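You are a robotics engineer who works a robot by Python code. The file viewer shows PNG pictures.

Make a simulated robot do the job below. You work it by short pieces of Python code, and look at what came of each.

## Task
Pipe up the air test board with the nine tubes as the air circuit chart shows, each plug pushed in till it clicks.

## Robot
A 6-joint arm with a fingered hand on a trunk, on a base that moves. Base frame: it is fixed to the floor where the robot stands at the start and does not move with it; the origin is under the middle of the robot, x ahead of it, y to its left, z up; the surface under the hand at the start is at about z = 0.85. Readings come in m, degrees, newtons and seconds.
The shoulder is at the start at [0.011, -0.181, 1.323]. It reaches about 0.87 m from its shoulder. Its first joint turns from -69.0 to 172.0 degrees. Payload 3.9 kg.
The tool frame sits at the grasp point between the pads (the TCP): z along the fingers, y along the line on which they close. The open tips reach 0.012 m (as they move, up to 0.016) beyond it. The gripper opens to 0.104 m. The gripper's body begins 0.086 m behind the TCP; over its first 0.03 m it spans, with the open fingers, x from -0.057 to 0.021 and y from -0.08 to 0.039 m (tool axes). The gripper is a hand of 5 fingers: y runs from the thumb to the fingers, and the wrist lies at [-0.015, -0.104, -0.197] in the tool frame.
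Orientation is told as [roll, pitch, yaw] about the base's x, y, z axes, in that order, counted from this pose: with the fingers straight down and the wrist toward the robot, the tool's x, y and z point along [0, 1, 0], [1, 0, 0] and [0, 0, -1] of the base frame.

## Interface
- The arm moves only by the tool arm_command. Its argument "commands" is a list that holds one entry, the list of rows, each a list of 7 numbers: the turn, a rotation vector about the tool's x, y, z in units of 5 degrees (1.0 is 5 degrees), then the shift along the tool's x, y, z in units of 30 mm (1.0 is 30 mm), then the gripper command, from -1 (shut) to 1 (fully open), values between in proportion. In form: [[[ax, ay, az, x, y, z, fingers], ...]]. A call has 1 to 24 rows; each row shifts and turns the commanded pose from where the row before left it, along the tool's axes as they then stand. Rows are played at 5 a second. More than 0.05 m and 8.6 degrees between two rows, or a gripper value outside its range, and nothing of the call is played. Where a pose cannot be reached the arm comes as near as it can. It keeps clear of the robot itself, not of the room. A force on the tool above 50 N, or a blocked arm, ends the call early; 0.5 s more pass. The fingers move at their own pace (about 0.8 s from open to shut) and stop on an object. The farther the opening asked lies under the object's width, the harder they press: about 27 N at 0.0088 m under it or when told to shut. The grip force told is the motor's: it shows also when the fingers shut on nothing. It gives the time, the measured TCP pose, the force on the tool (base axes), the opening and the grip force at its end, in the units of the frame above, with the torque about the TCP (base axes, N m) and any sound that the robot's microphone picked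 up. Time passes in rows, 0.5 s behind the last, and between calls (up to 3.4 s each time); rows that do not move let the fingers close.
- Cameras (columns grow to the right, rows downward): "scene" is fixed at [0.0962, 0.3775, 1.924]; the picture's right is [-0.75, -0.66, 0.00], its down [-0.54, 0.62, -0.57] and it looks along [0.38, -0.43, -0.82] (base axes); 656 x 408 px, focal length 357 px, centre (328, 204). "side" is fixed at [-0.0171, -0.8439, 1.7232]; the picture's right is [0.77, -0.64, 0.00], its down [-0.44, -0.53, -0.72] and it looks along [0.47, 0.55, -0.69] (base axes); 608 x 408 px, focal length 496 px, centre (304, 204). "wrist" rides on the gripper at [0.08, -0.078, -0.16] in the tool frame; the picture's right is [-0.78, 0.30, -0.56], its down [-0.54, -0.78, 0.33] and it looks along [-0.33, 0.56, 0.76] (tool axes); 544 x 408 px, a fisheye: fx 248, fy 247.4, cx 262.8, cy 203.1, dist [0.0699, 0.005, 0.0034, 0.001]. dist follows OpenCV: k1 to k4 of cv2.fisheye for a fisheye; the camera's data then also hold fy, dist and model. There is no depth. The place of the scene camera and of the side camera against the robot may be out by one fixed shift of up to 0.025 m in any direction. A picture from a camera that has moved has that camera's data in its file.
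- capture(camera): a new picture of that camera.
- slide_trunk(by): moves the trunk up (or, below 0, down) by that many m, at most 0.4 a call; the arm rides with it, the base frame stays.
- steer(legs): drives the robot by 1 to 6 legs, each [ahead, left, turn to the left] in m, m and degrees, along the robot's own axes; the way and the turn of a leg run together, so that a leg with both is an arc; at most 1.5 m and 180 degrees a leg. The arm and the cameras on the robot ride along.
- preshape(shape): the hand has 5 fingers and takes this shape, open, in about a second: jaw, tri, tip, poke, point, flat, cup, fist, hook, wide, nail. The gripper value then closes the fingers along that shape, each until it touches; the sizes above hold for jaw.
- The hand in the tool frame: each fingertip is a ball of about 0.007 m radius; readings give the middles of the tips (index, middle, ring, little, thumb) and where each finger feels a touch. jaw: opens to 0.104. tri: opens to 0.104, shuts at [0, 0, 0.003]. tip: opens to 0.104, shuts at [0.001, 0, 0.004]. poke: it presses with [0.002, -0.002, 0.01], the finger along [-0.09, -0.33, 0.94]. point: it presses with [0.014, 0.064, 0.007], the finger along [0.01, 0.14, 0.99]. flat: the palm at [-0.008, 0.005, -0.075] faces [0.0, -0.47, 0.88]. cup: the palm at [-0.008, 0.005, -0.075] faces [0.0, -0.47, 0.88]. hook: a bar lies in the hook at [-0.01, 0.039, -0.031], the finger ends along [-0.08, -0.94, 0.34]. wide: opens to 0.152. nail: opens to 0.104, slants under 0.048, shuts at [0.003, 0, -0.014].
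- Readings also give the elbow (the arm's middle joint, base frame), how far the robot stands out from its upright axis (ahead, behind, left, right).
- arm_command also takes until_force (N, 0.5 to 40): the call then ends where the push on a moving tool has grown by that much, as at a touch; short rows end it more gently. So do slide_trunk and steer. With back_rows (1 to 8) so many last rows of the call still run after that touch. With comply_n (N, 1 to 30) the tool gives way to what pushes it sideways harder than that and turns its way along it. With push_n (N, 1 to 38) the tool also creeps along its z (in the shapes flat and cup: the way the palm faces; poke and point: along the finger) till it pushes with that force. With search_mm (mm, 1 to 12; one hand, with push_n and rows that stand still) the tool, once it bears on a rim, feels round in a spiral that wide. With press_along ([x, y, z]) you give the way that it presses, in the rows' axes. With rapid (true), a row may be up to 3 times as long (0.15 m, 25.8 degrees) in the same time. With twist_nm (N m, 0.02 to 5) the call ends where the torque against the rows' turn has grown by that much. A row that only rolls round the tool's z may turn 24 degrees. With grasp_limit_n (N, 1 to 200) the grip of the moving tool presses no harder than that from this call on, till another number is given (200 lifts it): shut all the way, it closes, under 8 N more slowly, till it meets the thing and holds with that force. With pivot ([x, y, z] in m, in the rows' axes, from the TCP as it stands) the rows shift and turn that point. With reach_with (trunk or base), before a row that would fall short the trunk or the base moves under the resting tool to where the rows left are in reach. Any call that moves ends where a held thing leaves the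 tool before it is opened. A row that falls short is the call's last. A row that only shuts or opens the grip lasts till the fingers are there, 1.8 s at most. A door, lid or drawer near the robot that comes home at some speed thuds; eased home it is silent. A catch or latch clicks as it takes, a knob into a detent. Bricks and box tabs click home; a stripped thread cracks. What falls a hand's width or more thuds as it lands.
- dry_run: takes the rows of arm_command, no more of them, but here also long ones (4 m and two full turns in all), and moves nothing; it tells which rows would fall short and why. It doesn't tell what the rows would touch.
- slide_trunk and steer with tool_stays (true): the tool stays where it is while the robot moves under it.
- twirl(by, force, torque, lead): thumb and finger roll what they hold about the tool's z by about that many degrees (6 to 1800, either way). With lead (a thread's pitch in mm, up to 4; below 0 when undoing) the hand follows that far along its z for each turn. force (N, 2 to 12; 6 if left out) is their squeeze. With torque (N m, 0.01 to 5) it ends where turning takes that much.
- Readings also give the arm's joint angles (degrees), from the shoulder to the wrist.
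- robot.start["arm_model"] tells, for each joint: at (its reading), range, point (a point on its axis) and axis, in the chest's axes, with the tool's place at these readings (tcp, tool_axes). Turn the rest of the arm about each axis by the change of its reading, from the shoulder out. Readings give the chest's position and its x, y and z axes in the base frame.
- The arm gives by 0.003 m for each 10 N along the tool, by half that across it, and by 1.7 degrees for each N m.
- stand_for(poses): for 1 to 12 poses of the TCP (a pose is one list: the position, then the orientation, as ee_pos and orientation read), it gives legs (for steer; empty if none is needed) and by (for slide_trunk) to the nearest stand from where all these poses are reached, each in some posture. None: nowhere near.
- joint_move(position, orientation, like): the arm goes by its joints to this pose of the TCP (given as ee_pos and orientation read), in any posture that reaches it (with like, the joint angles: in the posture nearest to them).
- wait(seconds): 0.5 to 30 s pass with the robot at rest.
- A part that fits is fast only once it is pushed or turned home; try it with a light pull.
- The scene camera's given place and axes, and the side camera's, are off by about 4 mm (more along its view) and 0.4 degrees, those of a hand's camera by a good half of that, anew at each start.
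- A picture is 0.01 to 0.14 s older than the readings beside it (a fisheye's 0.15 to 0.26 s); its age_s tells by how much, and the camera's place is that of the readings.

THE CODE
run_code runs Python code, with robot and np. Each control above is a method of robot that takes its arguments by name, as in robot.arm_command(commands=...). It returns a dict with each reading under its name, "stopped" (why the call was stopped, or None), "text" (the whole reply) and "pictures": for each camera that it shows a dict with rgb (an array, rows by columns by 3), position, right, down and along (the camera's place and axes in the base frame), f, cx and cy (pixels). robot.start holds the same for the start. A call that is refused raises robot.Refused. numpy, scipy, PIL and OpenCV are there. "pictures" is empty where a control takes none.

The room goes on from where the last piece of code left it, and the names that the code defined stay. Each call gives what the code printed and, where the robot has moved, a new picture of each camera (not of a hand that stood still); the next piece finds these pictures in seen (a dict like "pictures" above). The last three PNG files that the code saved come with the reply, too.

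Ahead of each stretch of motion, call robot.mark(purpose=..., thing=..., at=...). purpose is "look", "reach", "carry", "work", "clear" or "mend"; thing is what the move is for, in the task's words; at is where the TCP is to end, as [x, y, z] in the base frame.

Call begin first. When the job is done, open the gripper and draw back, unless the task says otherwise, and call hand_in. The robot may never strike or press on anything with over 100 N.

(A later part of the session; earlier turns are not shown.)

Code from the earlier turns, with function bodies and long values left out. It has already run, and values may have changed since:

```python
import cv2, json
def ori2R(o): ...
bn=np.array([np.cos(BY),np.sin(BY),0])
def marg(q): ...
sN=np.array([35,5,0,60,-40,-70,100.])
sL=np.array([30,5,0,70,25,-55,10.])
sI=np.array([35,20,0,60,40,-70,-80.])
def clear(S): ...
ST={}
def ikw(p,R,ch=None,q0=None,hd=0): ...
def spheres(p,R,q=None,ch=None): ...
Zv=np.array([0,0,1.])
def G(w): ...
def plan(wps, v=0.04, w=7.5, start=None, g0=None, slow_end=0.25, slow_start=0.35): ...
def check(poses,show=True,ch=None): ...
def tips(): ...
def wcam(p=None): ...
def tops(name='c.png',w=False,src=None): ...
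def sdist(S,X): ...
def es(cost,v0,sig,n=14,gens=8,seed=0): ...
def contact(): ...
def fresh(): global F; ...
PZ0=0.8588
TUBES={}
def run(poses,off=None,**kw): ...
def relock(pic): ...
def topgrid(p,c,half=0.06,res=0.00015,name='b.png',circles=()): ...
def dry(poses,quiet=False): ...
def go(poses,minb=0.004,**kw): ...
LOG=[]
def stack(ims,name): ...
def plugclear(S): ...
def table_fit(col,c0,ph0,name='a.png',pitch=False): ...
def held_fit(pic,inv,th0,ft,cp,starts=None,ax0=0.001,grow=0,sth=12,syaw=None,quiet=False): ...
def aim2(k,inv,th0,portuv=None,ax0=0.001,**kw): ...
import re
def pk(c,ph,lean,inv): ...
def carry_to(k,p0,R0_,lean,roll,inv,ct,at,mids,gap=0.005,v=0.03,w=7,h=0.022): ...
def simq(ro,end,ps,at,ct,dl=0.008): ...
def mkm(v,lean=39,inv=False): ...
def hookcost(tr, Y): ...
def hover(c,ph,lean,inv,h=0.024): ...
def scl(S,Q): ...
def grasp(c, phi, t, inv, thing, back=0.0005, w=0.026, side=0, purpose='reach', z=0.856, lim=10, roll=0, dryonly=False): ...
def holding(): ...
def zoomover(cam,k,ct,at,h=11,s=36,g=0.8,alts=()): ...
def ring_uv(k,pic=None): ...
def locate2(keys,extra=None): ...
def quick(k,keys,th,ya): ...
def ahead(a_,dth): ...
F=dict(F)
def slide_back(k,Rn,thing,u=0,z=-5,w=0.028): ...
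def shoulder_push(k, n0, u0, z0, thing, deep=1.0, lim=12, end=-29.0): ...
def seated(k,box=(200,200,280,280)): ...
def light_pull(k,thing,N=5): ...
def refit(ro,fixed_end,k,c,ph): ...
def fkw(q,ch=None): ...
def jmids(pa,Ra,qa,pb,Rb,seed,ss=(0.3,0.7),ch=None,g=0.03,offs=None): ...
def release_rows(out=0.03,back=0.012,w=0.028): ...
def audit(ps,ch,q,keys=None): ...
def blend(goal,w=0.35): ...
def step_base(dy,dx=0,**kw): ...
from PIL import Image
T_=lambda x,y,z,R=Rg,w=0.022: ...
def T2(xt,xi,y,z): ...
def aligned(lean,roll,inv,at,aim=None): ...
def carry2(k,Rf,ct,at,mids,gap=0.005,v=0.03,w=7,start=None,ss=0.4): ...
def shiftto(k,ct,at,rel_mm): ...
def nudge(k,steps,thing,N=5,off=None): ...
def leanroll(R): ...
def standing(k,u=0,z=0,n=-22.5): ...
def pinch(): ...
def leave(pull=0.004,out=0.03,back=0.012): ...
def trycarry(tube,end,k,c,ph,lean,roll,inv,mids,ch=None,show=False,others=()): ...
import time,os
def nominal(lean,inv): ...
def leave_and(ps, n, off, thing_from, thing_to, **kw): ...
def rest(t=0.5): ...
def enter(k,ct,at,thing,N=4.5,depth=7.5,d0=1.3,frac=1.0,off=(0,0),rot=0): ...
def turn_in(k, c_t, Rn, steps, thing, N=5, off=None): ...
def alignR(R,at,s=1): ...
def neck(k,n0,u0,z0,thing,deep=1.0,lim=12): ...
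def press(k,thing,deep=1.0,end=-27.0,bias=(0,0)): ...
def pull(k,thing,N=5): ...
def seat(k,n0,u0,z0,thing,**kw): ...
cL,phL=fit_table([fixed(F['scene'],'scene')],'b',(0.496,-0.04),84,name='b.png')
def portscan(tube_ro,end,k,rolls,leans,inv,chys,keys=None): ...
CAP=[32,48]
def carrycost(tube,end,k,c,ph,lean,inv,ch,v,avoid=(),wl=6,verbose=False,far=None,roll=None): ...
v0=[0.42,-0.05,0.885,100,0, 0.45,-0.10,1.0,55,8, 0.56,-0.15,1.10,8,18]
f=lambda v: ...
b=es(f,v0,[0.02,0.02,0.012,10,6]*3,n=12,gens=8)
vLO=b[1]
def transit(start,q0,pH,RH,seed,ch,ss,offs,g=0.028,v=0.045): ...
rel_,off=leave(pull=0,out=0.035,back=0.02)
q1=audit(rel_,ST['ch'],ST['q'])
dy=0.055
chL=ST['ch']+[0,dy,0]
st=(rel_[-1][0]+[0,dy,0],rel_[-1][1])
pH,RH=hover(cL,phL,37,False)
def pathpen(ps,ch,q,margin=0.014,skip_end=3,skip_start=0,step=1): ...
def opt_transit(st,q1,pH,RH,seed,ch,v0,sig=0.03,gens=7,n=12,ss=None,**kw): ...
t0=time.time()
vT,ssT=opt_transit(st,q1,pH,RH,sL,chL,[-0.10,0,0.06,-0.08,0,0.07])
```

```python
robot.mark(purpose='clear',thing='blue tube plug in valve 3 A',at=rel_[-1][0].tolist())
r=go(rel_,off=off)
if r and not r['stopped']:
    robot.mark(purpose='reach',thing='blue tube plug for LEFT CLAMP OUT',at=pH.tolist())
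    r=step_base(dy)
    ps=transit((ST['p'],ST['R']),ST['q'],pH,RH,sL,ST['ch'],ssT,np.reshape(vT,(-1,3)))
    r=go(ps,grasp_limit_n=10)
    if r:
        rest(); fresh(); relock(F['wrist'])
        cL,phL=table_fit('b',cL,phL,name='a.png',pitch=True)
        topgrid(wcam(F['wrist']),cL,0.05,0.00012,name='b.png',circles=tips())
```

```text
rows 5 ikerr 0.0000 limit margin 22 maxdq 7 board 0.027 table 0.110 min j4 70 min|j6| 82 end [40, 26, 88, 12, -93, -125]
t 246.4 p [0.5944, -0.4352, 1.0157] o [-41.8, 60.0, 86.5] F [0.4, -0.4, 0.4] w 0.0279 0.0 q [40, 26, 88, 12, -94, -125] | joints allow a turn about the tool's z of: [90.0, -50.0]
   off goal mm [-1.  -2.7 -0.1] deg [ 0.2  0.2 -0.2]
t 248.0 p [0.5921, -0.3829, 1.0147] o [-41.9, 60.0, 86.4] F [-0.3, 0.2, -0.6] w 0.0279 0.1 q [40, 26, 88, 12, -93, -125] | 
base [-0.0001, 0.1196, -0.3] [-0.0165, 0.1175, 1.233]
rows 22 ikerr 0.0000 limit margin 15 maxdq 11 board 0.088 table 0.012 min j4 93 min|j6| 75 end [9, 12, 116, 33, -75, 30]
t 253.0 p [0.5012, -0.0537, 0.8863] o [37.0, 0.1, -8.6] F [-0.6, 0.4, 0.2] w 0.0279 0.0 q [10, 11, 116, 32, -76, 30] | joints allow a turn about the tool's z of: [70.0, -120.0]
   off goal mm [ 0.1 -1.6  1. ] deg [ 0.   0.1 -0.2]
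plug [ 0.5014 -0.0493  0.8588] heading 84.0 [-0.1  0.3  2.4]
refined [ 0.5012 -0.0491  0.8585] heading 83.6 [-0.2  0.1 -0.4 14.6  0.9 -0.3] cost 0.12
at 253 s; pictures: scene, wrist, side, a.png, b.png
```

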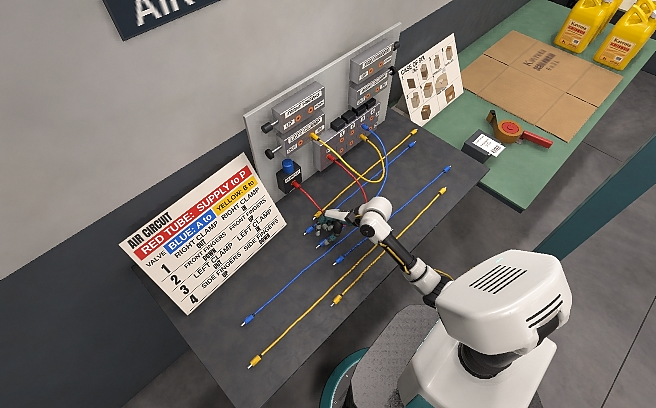

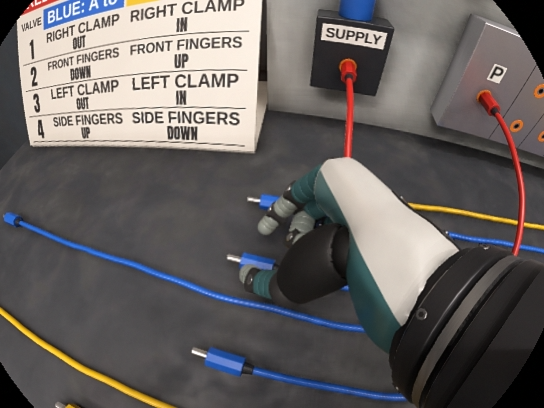

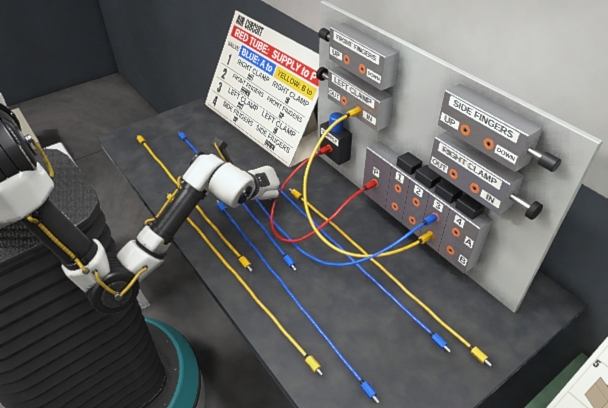

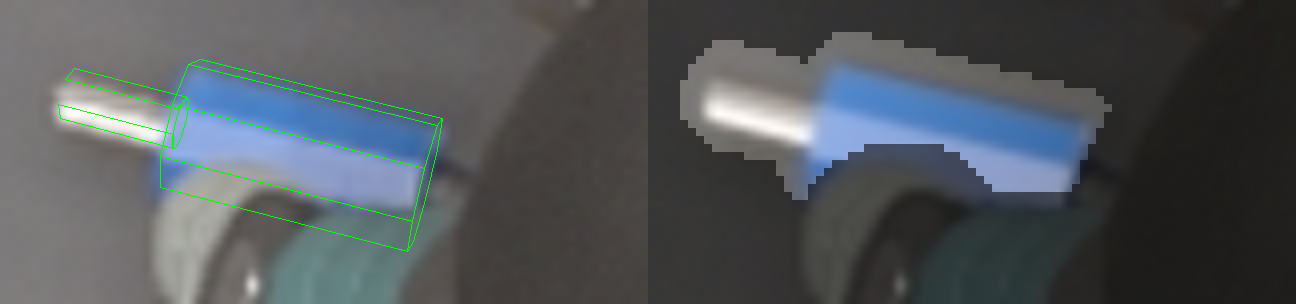

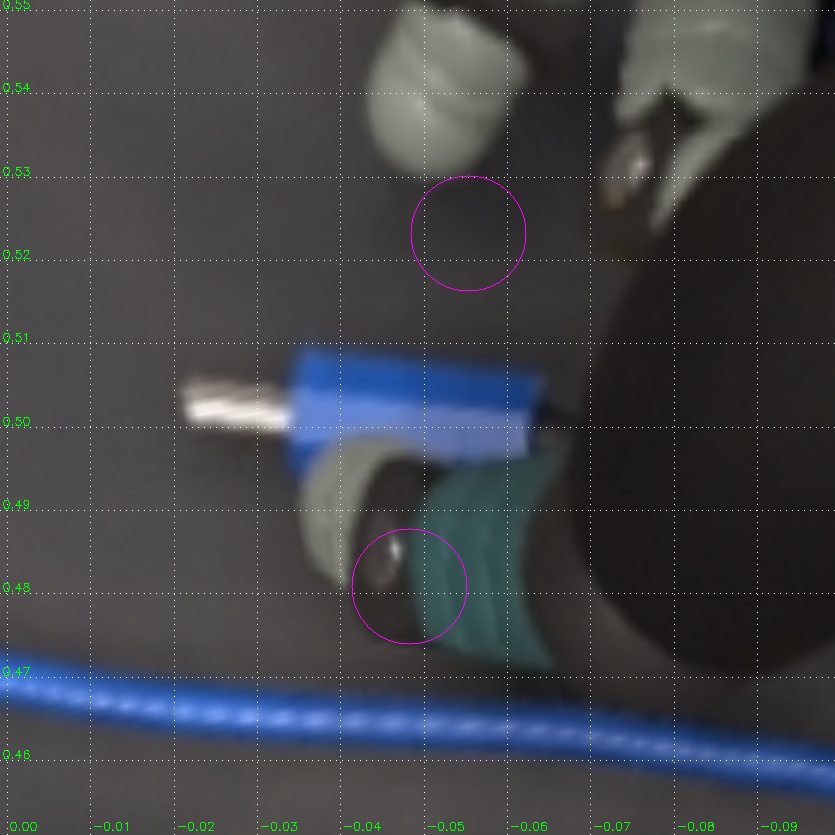

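```python
cL=np.array([0.5007,-0.0485,PZ0]); phL=84.0
r=grasp(cL,phL,37,False,'blue tube plug for LEFT CLAMP OUT',lim=10)
if r and holding():
    ct,at=nominal(37,False); p0,R0_=ST['p'].copy(),ST['R'].copy()
    vLO=[0.445,-0.03,0.872,102,6, 0.455,-0.107,0.975,56,4, 0.6,-0.16,1.08,10,12]
    psC=carry_to('LO',p0,R0_,37,18,False,ct,at,mkm(vLO,37,False),gap=0.009,h=0.018); psC[2]=(p0+Zv*0.013,R0_,-1)
    o=check(psC); ok=dry(psC)
    if ok:
        robot.mark(purpose='carry',thing='blue tube plug to LEFT CLAMP OUT',at=psC[-1][0].tolist())
        r=run(psC[:3],off=-np.array(ST['r']['wrist_force'])*0.00033)
        if holding():
            blend(psC[2]); r=run(psC[3:7],grasp_limit_n=11); print(r['fingertips'][0],r['fingertips'][4])
            fresh(); (c2,a2),im=held_fit(F['wrist'],False,37,np.array(ST['r']['fingertips'])[4],contact(),syaw=5); stack([im],'b.png')
```

```text
rows 7 ikerr 0.0000 limit margin 29 maxdq 2 board 0.106 table 0.006 min j4 112 min|j6| 72 end [8, 12, 112, 36, -72, 26]
t 255.6 p [0.4995, -0.0508, 0.863] o [37.1, -0.1, -5.7] F [0.2, -0.3, 3.9] w 0.0093 9.5 q [9, 12, 112, 35, -73, 26] | mean force: [-0.16, -0.08, 3.72] / touch: [[0.0004, 0.008, 0.0043], -, -, -, [-0.0007, -0.0096, 0.0046]] / joints allow a turn about the tool's z of: [80.0, -120.0]
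   off goal mm [0.3 0.6 4.5] deg [ 0.1 -0.1  0.3]
contact [ 0.499  -0.0482  0.8594] [0.0013, 0.0123, 0.0043] [0.0009, -0.0127, 0.0032]
rows 22 ikerr 0.0000 limit margin 9 maxdq 9 board 0.037 table 0.011 min j4 79 min|j6| 73 end [59, -2, 79, -27, -104, 99]
every row is in reach
t 257.2 p [0.4998, -0.0501, 0.8741] o [36.9, 0.2, -5.8] F [-0.5, -0.1, 0.2] w 0.0077 4.2 q [10, 12, 114, 35, -75, 27] | touch: [[0.0007, 0.007, 0.0066], -, -, -, [-0.0012, -0.0086, 0.0051]] / joints allow a turn about the tool's z of: [70.0, -120.0]
   off goal mm [ 0.3  0.7 -1.9] deg [-0.2  0.3 -0.1]
t 258.6 p [0.4473, -0.0553, 0.9053] o [36.8, 4.8, -4.6] F [-0.4, -0.3, 1.2] w 0.008 5.2 q [5, 19, 126, 40, -83, 37] | touch: [[0.0002, 0.0061, 0.0048], -, -, -, [-0.001, -0.0088, 0.005]] / joints allow a turn about the tool's z of: [40.0, -120.0]
   off goal mm [-2.7  1.9 -2.6] deg [-0.  -0.3 -0.2]
[0.0007, 0.0108, 0.0027] [0.0004, -0.0146, 0.004]
held [-1.6  1.   4.7 30.6 -3.6 28.8] cost 0.215 [(np.float64(1.0), np.float64(30.6), np.float64(-3.6)), (np.float64(1.06), np.float64(33.7), np.float64(-2.3)), (np.float64(1.08), np.float64(34.7), np.float64(-2.0)), (np.float64(1.1), np.float64(33.2), np.float64(-2.3)), (np.float64(1.16), np.float64(23.3), np.float64(-6.8))]
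at 259 s; pictures: scene, wrist, side, b.png
```

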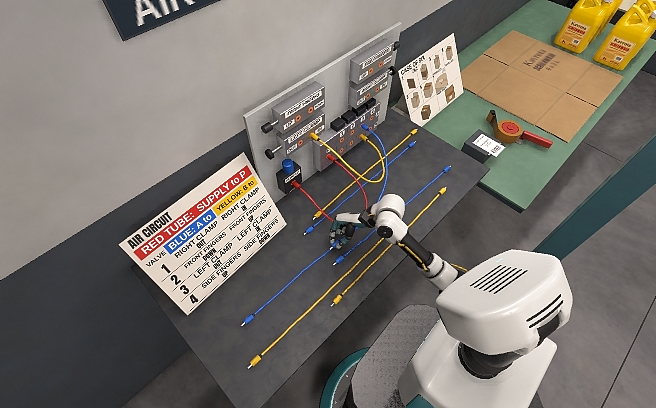

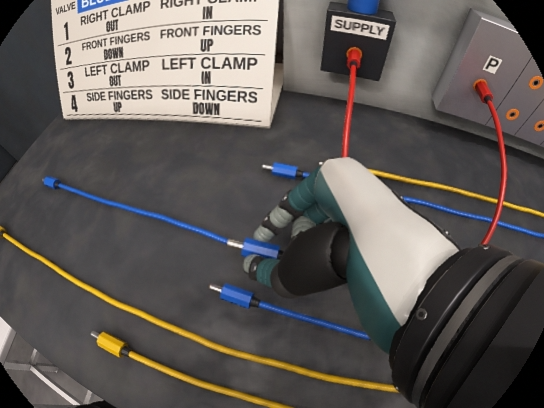

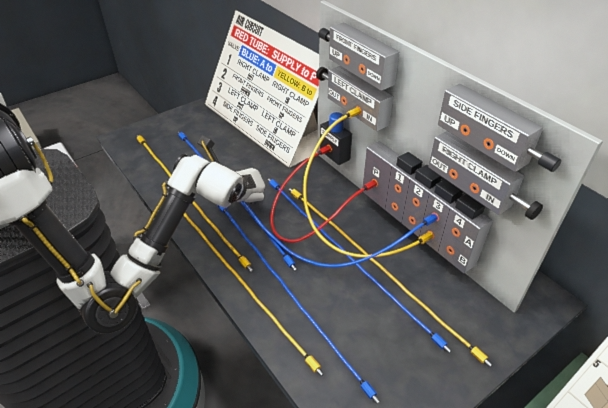

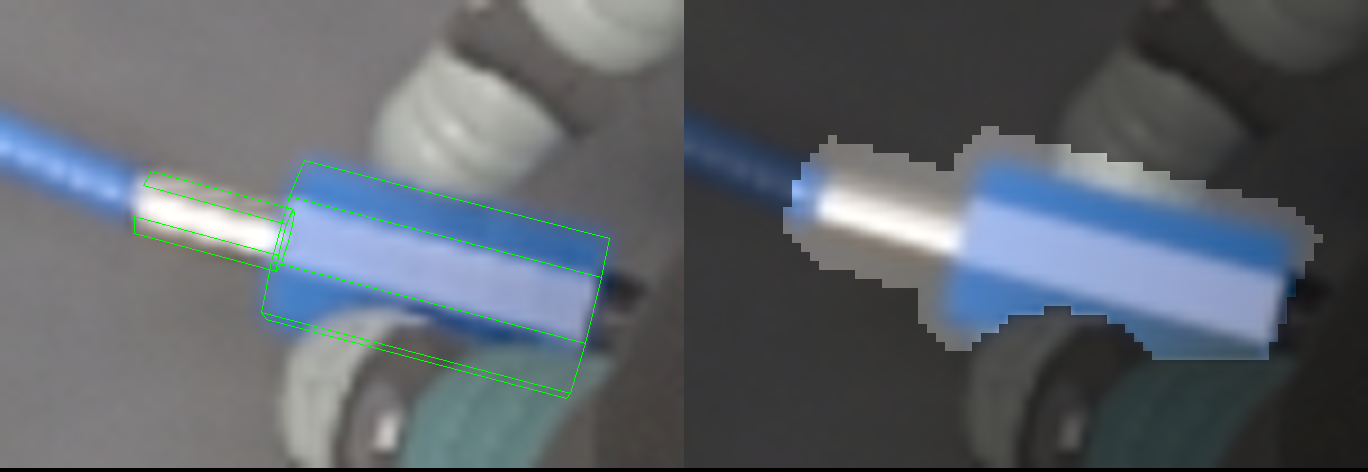

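```python
blend(psC[6]); r=run(psC[7:10],grasp_limit_n=15); print(r['fingertips'][0],r['fingertips'][4])
fresh(); (c2,a2),im=held_fit(F['wrist'],False,33,np.array(ST['r']['fingertips'])[4],contact(),syaw=5); stack([im],'b.png')
th=np.degrees(np.arctan2(a2[2],a2[0]))
if holding() and abs(th-33)<12 and not r['stopped']:
    blend(psC[9]); r=run(psC[10:]); print(r['fingertips'][0],r['fingertips'][4])
    rest(); ct,at=aim2('LO',False,th-4,syaw=6)
    Image.fromarray(zoomover('side','LO',ct,at,h=13,s=34)).save('c.png')
```

```text
t 260.9 p [0.4601, -0.0909, 0.9522] o [37.1, 4.9, -24.7] F [0.0, -0.5, 0.0] w 0.009 6.4 q [6, 18, 132, 26, -87, 55] | touch: [[0.0, 0.007, 0.0049], -, -, -, [-0.0007, -0.008, 0.0048]] / joints allow a turn about the tool's z of: [30.0, -150.0]
   off goal mm [ 1.6 -1.1 -1.2] deg [ 0.1  0.1 -0.3]
[0.0007, 0.0108, 0.0027] [-0.0014, -0.0126, 0.0032]
held [-1.6  1.3  5.2 28.2 -5.1 27.7] cost 0.190 [(np.float64(1.0), np.float64(28.2), np.float64(-5.1)), (np.float64(1.08), np.float64(30.6), np.float64(-3.9)), (np.float64(1.11), np.float64(23.4), np.float64(-6.7)), (np.float64(1.14), np.float64(23.4), np.float64(-6.1)), (np.float64(1.21), np.float64(22.1), np.float64(-7.7))]
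t 265.0 p [0.651, -0.162, 1.1104] o [36.8, 17.8, -93.7] F [-0.6, -0.4, 0.3] w 0.0001 6.0 q [58, -3, 81, -28, -105, 98] | joints allow a turn about the tool's z of: [20.0, -220.0] / heard: thud / stopped in row 12: the held thing left the tool; the commanded pose is now the measured one
   off goal mm [-4.   2.3 -1.5] deg [-0.2  0.2  0. ]
[0.002, 0.0059, 0.0055] [-0.0003, -0.007, 0.0029]
hand [ 0.6513 -0.1606  1.11  ] shift [ 0.1  1.8 -0.7] ['FU', 'FD']
held [ 2.8 -0.5  4.3 21.9 -2.9 40.9] cost 0.220 [(np.float64(1.0), np.float64(22.9), np.float64(-2.7)), (np.float64(1.01), np.float64(24.1), np.float64(-1.5)), (np.float64(1.01), np.float64(21.5), np.float64(-1.8)), (np.float64(1.02), np.float64(19.0), np.float64(-5.7)), (np.float64(1.52), np.float64(10.4), np.float64(0.1))]
tip (n,u,z) mm [-11.3   2.1   5.4] pitch 15.1 yaw -1.8
at 266 s; pictures: scene, wrist, side, b.png, a.png, c.png
```

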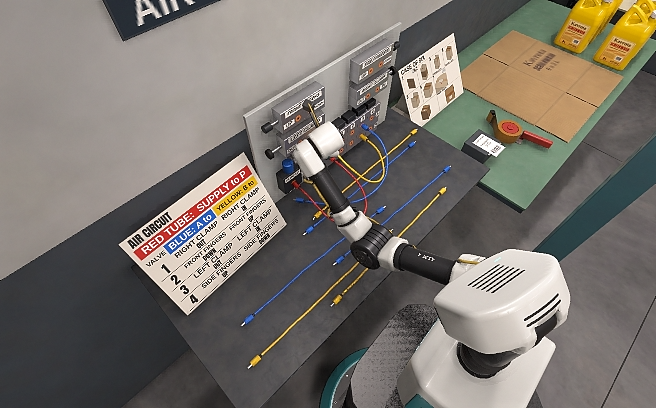

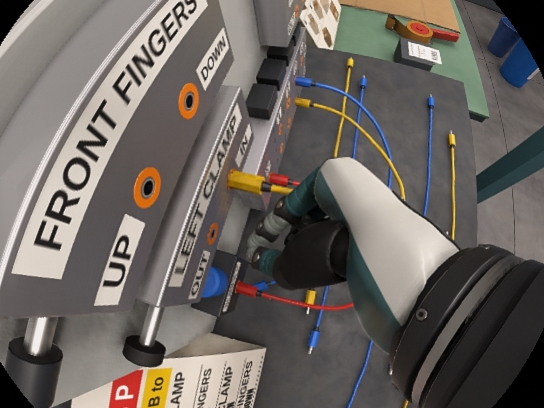

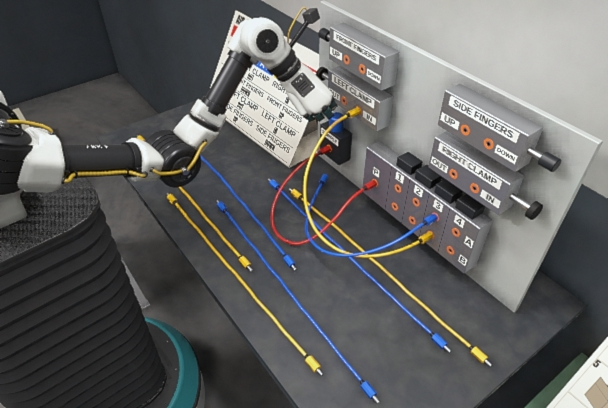

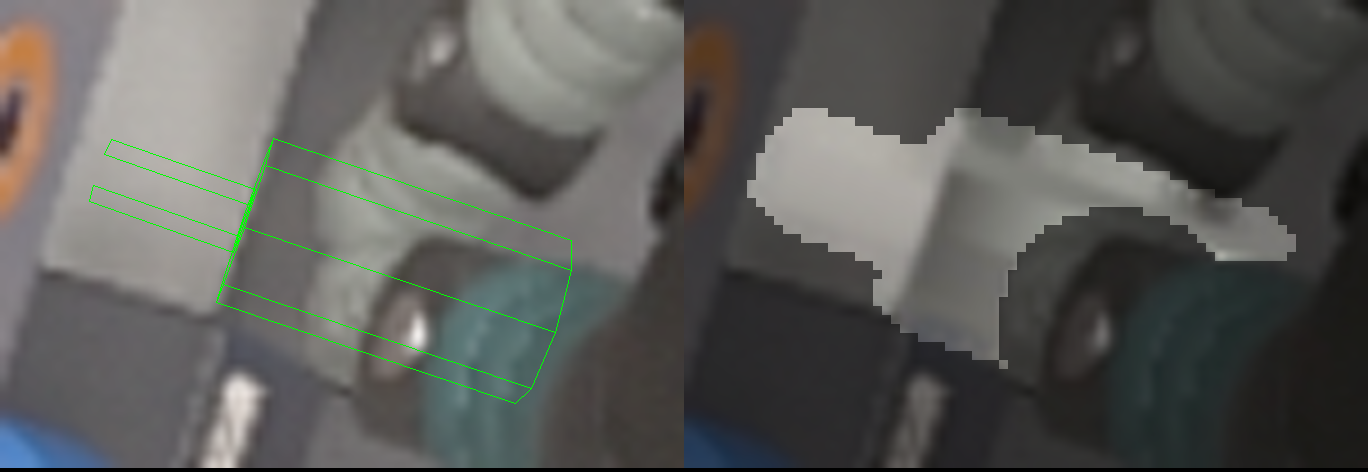

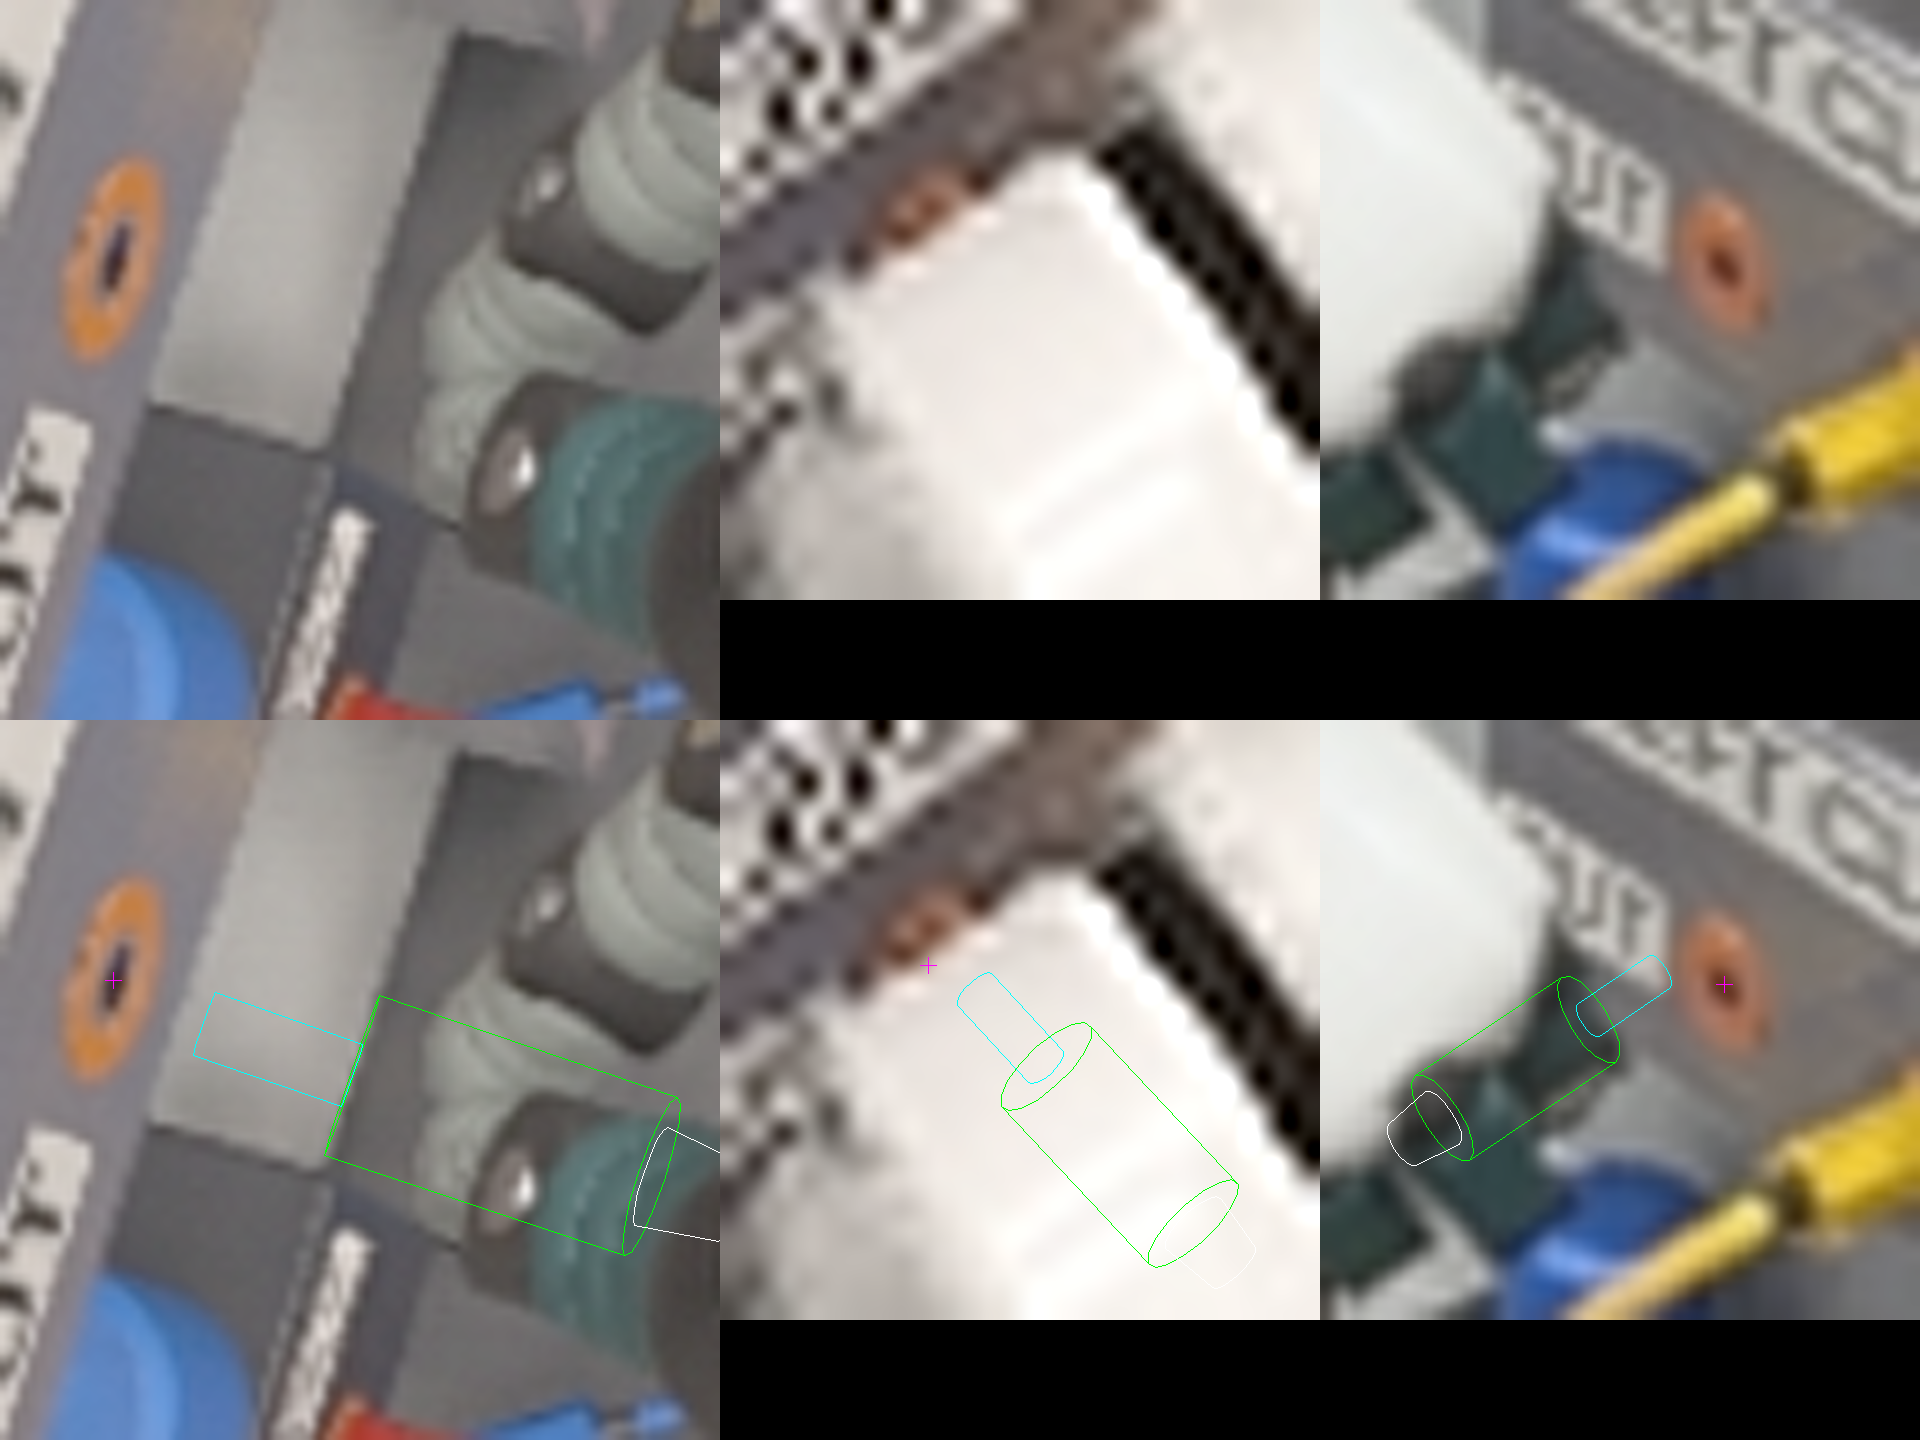

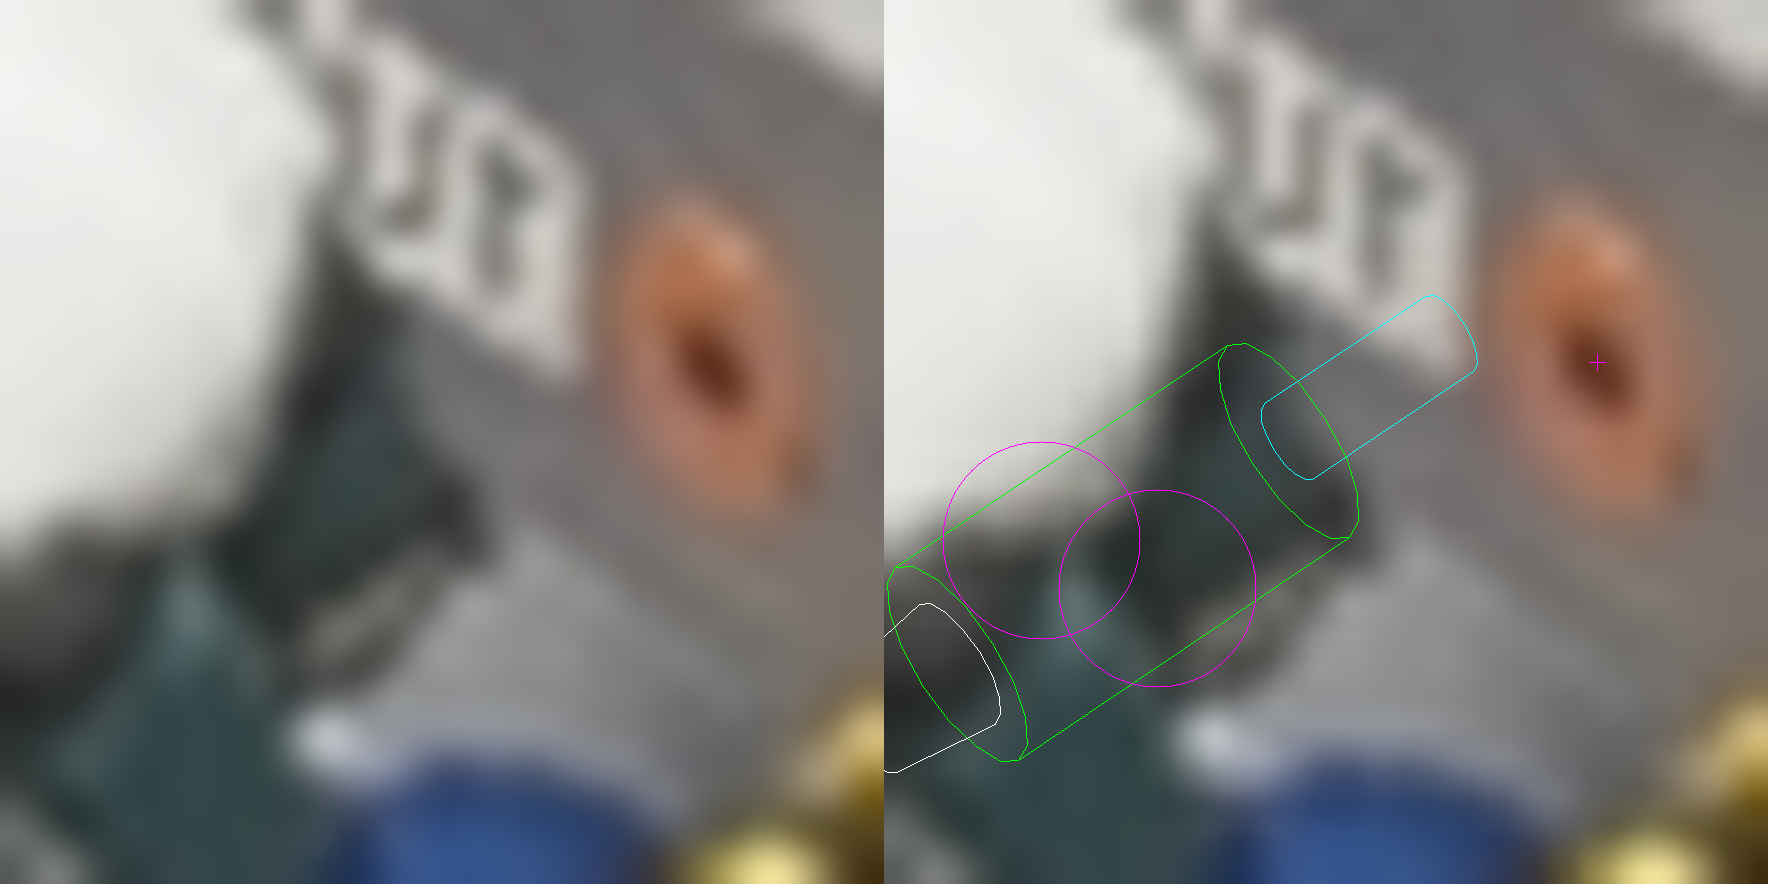

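```python
for q_ in LOG[-8:]: print(q_['clock'],q_['ee_pos'],q_['wrist_force'],q_['moment'],q_['finger_force'])
for i in (7,12,24,56): q_=LOG[i]; print(i,q_['ee_pos'],q_['wrist_force'],q_['moment'],leanroll(ori2R(q_['orientation'])),re.search(r'touch: (.*)',q_['text']).group(1))
fresh(); relock(F['wrist'])
tops('c.png',w=True,src=F)
Image.fromarray(cv2.resize(F['side']['rgb'][130:290,240:460],None,fx=6,fy=6,interpolation=cv2.INTER_CUBIC)).save('a.png')
Image.fromarray(cv2.resize(F['scene']['rgb'][115:255,270:430],None,fx=7,fy=7,interpolation=cv2.INTER_CUBIC)).save('b.png')
```

```text
253.0 [0.5012, -0.0537, 0.8863] [-0.6, 0.4, 0.2] [0.01, 0.01, 0.0] 0.0
253.5 [0.5027, -0.0524, 0.8848] [-0.2, 0.2, -0.6] [0.0, -0.03, 0.01] 0.0
255.6 [0.4995, -0.0508, 0.863] [0.2, -0.3, 3.9] [0.0, -0.01, 0.01] 9.5
257.2 [0.4998, -0.0501, 0.8741] [-0.5, -0.1, 0.2] [-0.02, -0.01, 0.01] 4.2
258.6 [0.4473, -0.0553, 0.9053] [-0.4, -0.3, 1.2] [0.02, 0.01, 0.0] 5.2
260.9 [0.4601, -0.0909, 0.9522] [0.0, -0.5, 0.0] [0.0, 0.0, 0.03] 6.4
265.0 [0.651, -0.162, 1.1104] [-0.6, -0.4, 0.3] [-0.02, 0.01, -0.03] 6.0
265.5 [0.6512, -0.162, 1.1103] [-0.4, 0.3, 1.3] [0.03, -0.02, -0.04] 15.1
7 [0.665, -0.1915, 0.861] [0.2, -1.4, 4.4] [-0.03, -0.02, 0.0] (np.float64(29.5), np.float64(26.9), 'norm') [[-0.0007, 0.0089, 0.0067], -, -, -, [0.0, -0.0086, 0.0028]]
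12 [0.6652, -0.1416, 0.8602] [-1.0, 1.0, 4.1] [0.02, -0.02, 0.04] (np.float64(37.3), np.float64(14.5), 'norm') [[0.0008, 0.0079, 0.0022], -, -, -, [-0.0003, -0.0096, 0.0047]]
24 [0.4599, 0.1022, 0.8622] [-1.4, -1.1, 8.4] [0.03, -0.01, 0.01] (np.float64(-9.0), np.float64(33.7), 'inv') [[-0.0011, 0.0079, 0.0074], -, -, -, [0.001, -0.0102, 0.0043]]
56 [0.498, -0.5326, 0.8616] [1.2, -0.6, 3.4] [0.01, -0.09, -0.01] (np.float64(10.4), np.float64(-44.2), 'inv') [[0.0017, 0.0095, 0.0066], -, -, -, [0.0004, -0.0069, 0.0031]]
at 266 s; pictures: c.png, a.png, b.png
```

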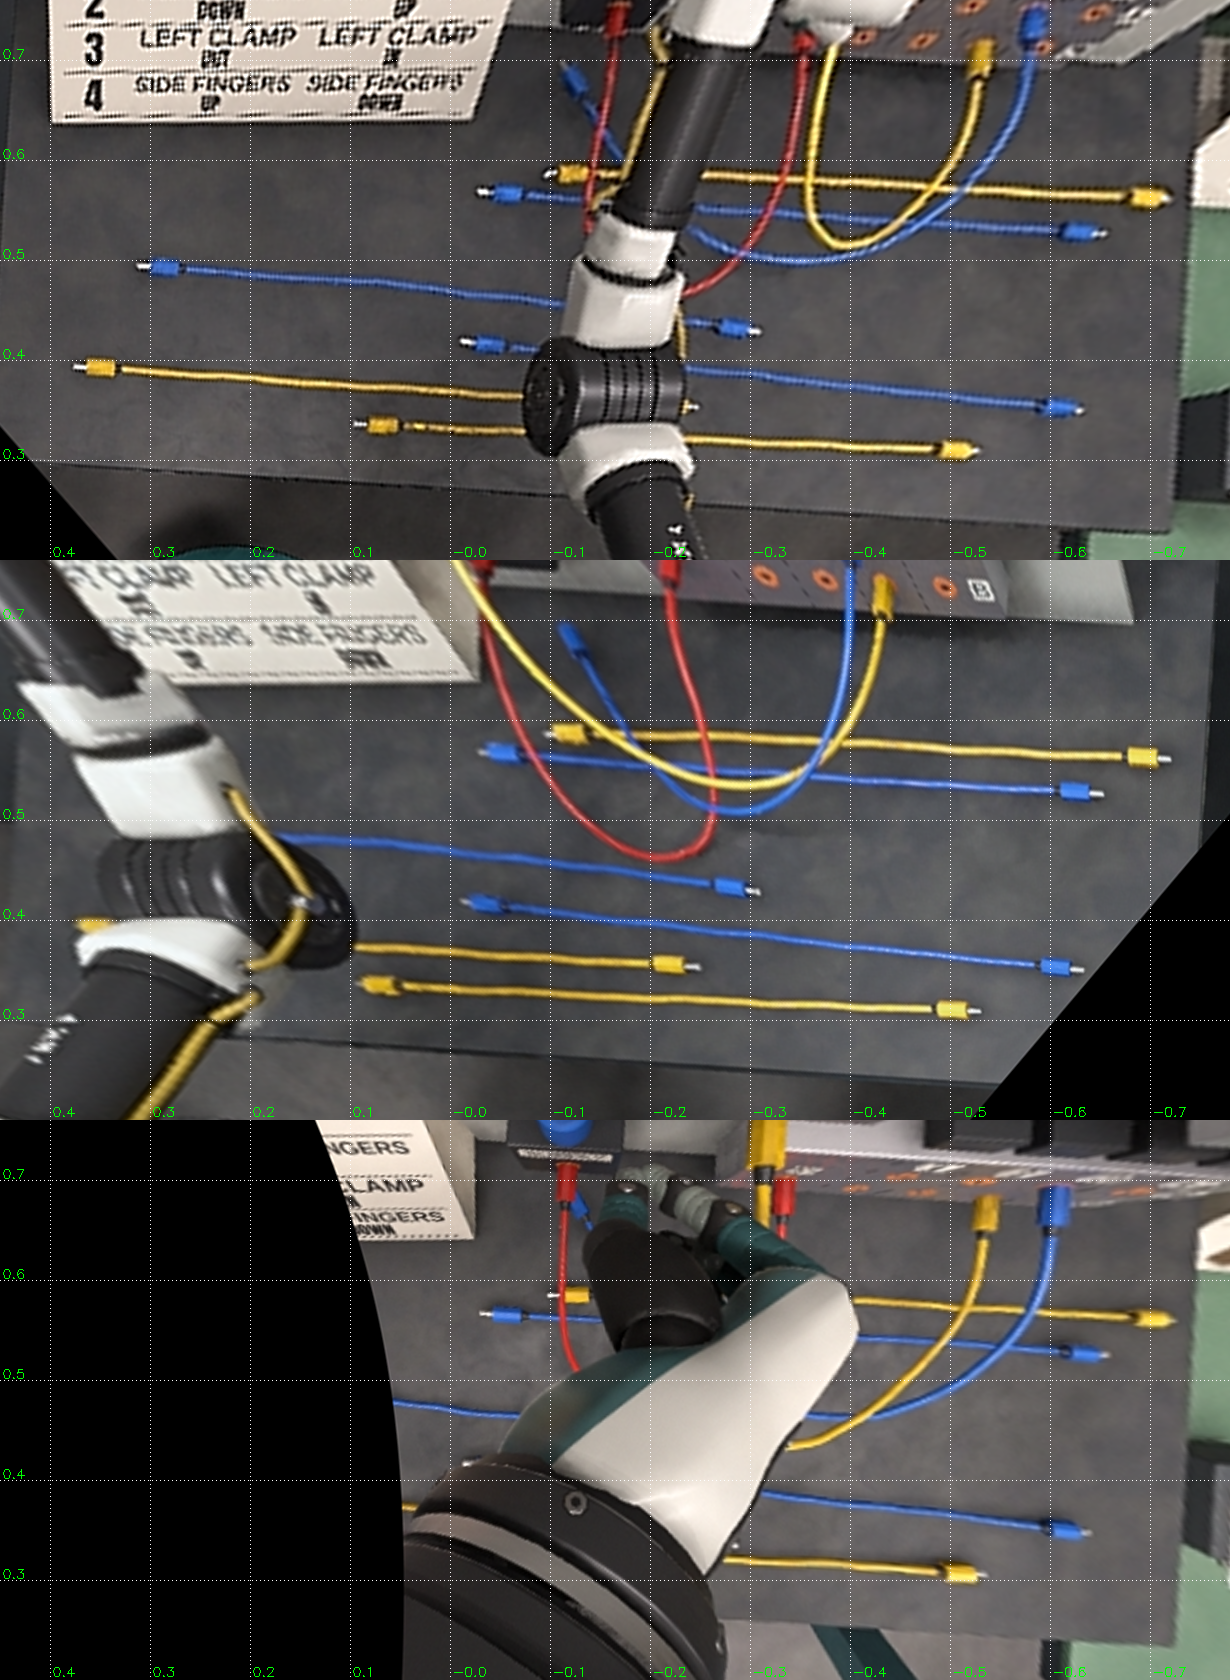

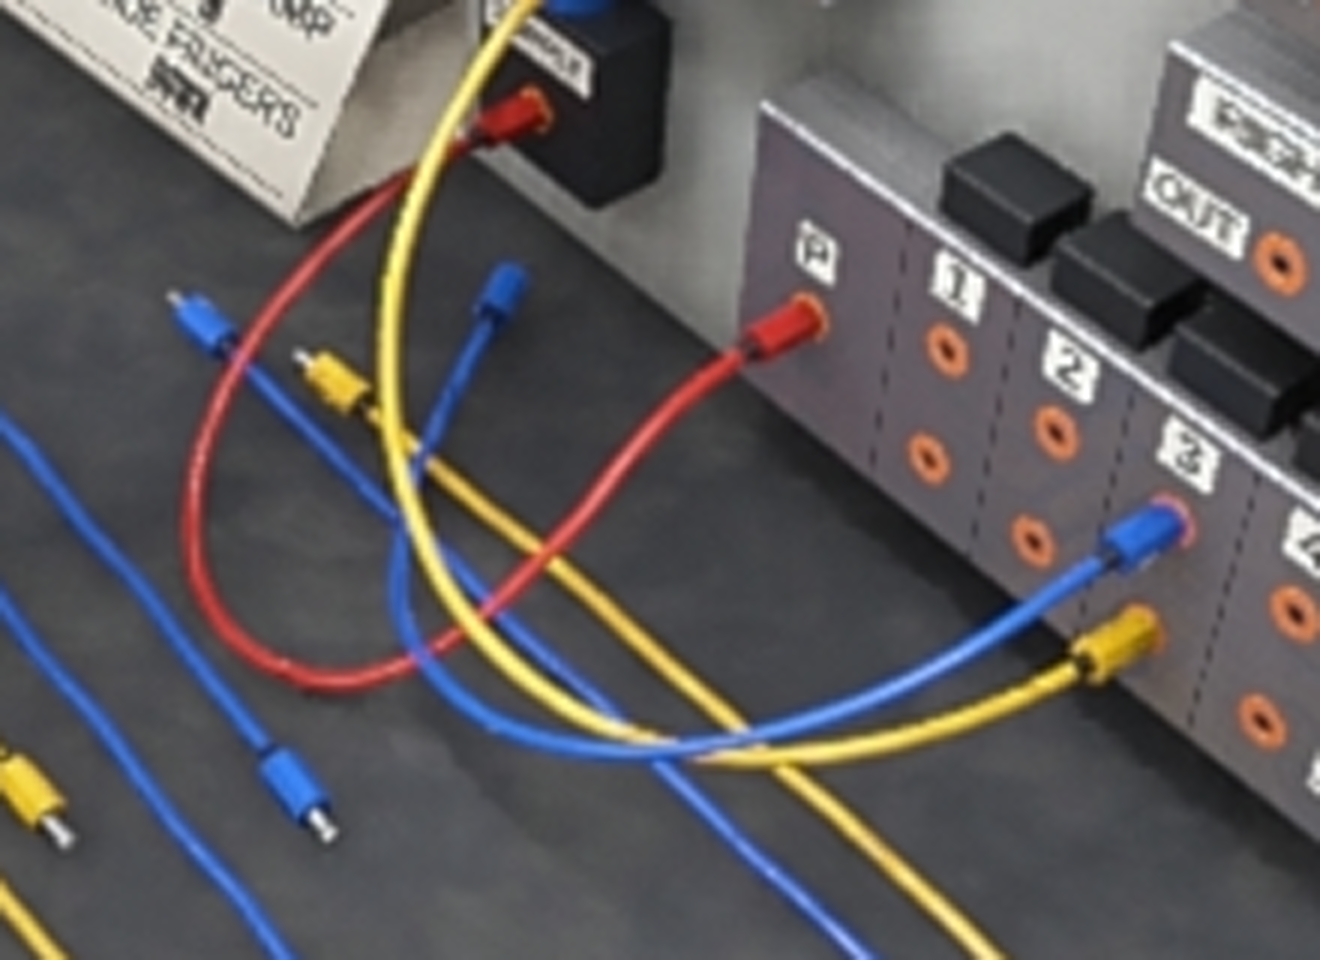

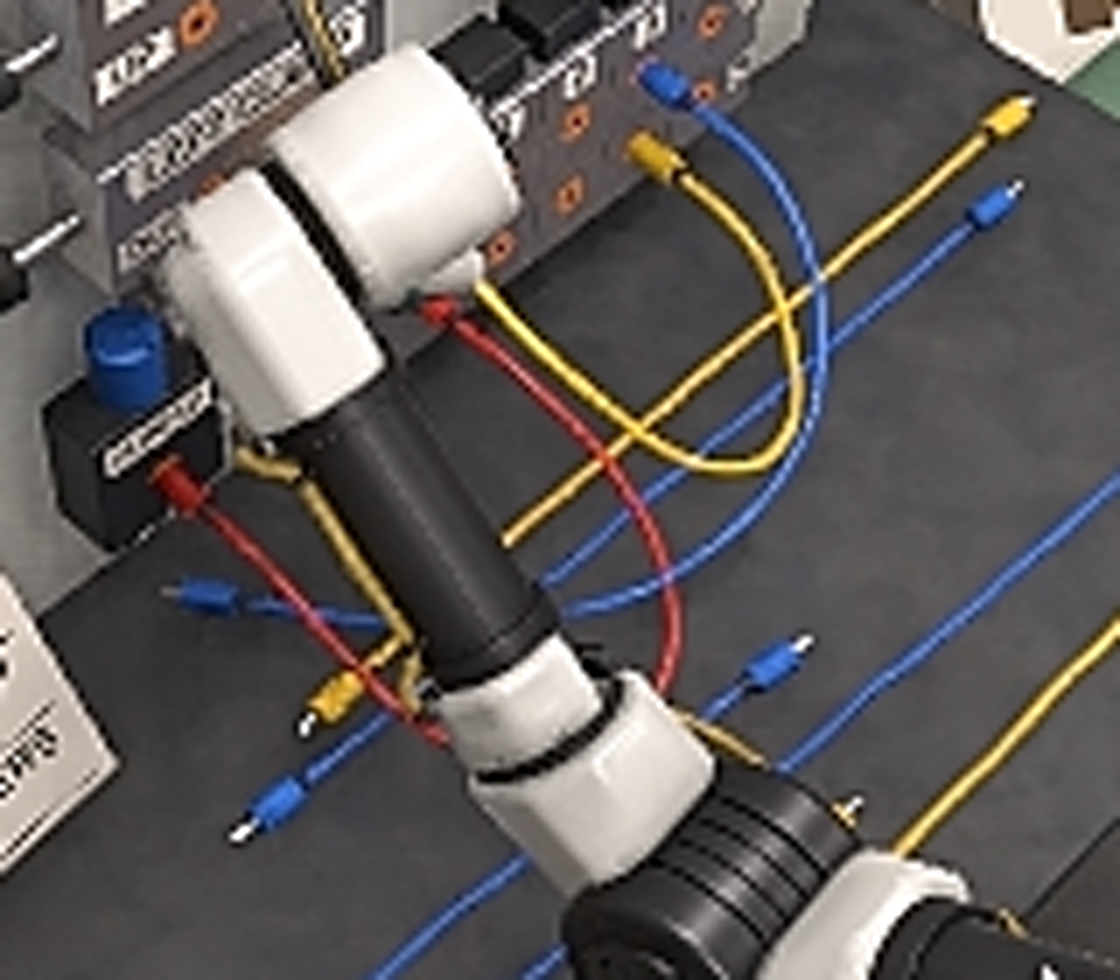

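```python
def avg(cam,n=6):
    return np.mean([robot.capture(camera=cam)['pictures'][cam]['rgb'].astype(float) for i in range(n)],0).astype(np.uint8)
A=avg('side'); B=avg('scene')
Image.fromarray(np.hstack([cv2.resize(A[222:258,292:328],None,fx=24,fy=24,interpolation=cv2.INTER_LANCZOS4),cv2.resize(B[180:216,348:384],None,fx=24,fy=24,interpolation=cv2.INTER_LANCZOS4)])).save('a.png')
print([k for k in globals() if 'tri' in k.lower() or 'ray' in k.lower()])
```

```text
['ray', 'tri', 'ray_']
at 266 s; pictures: a.png
```

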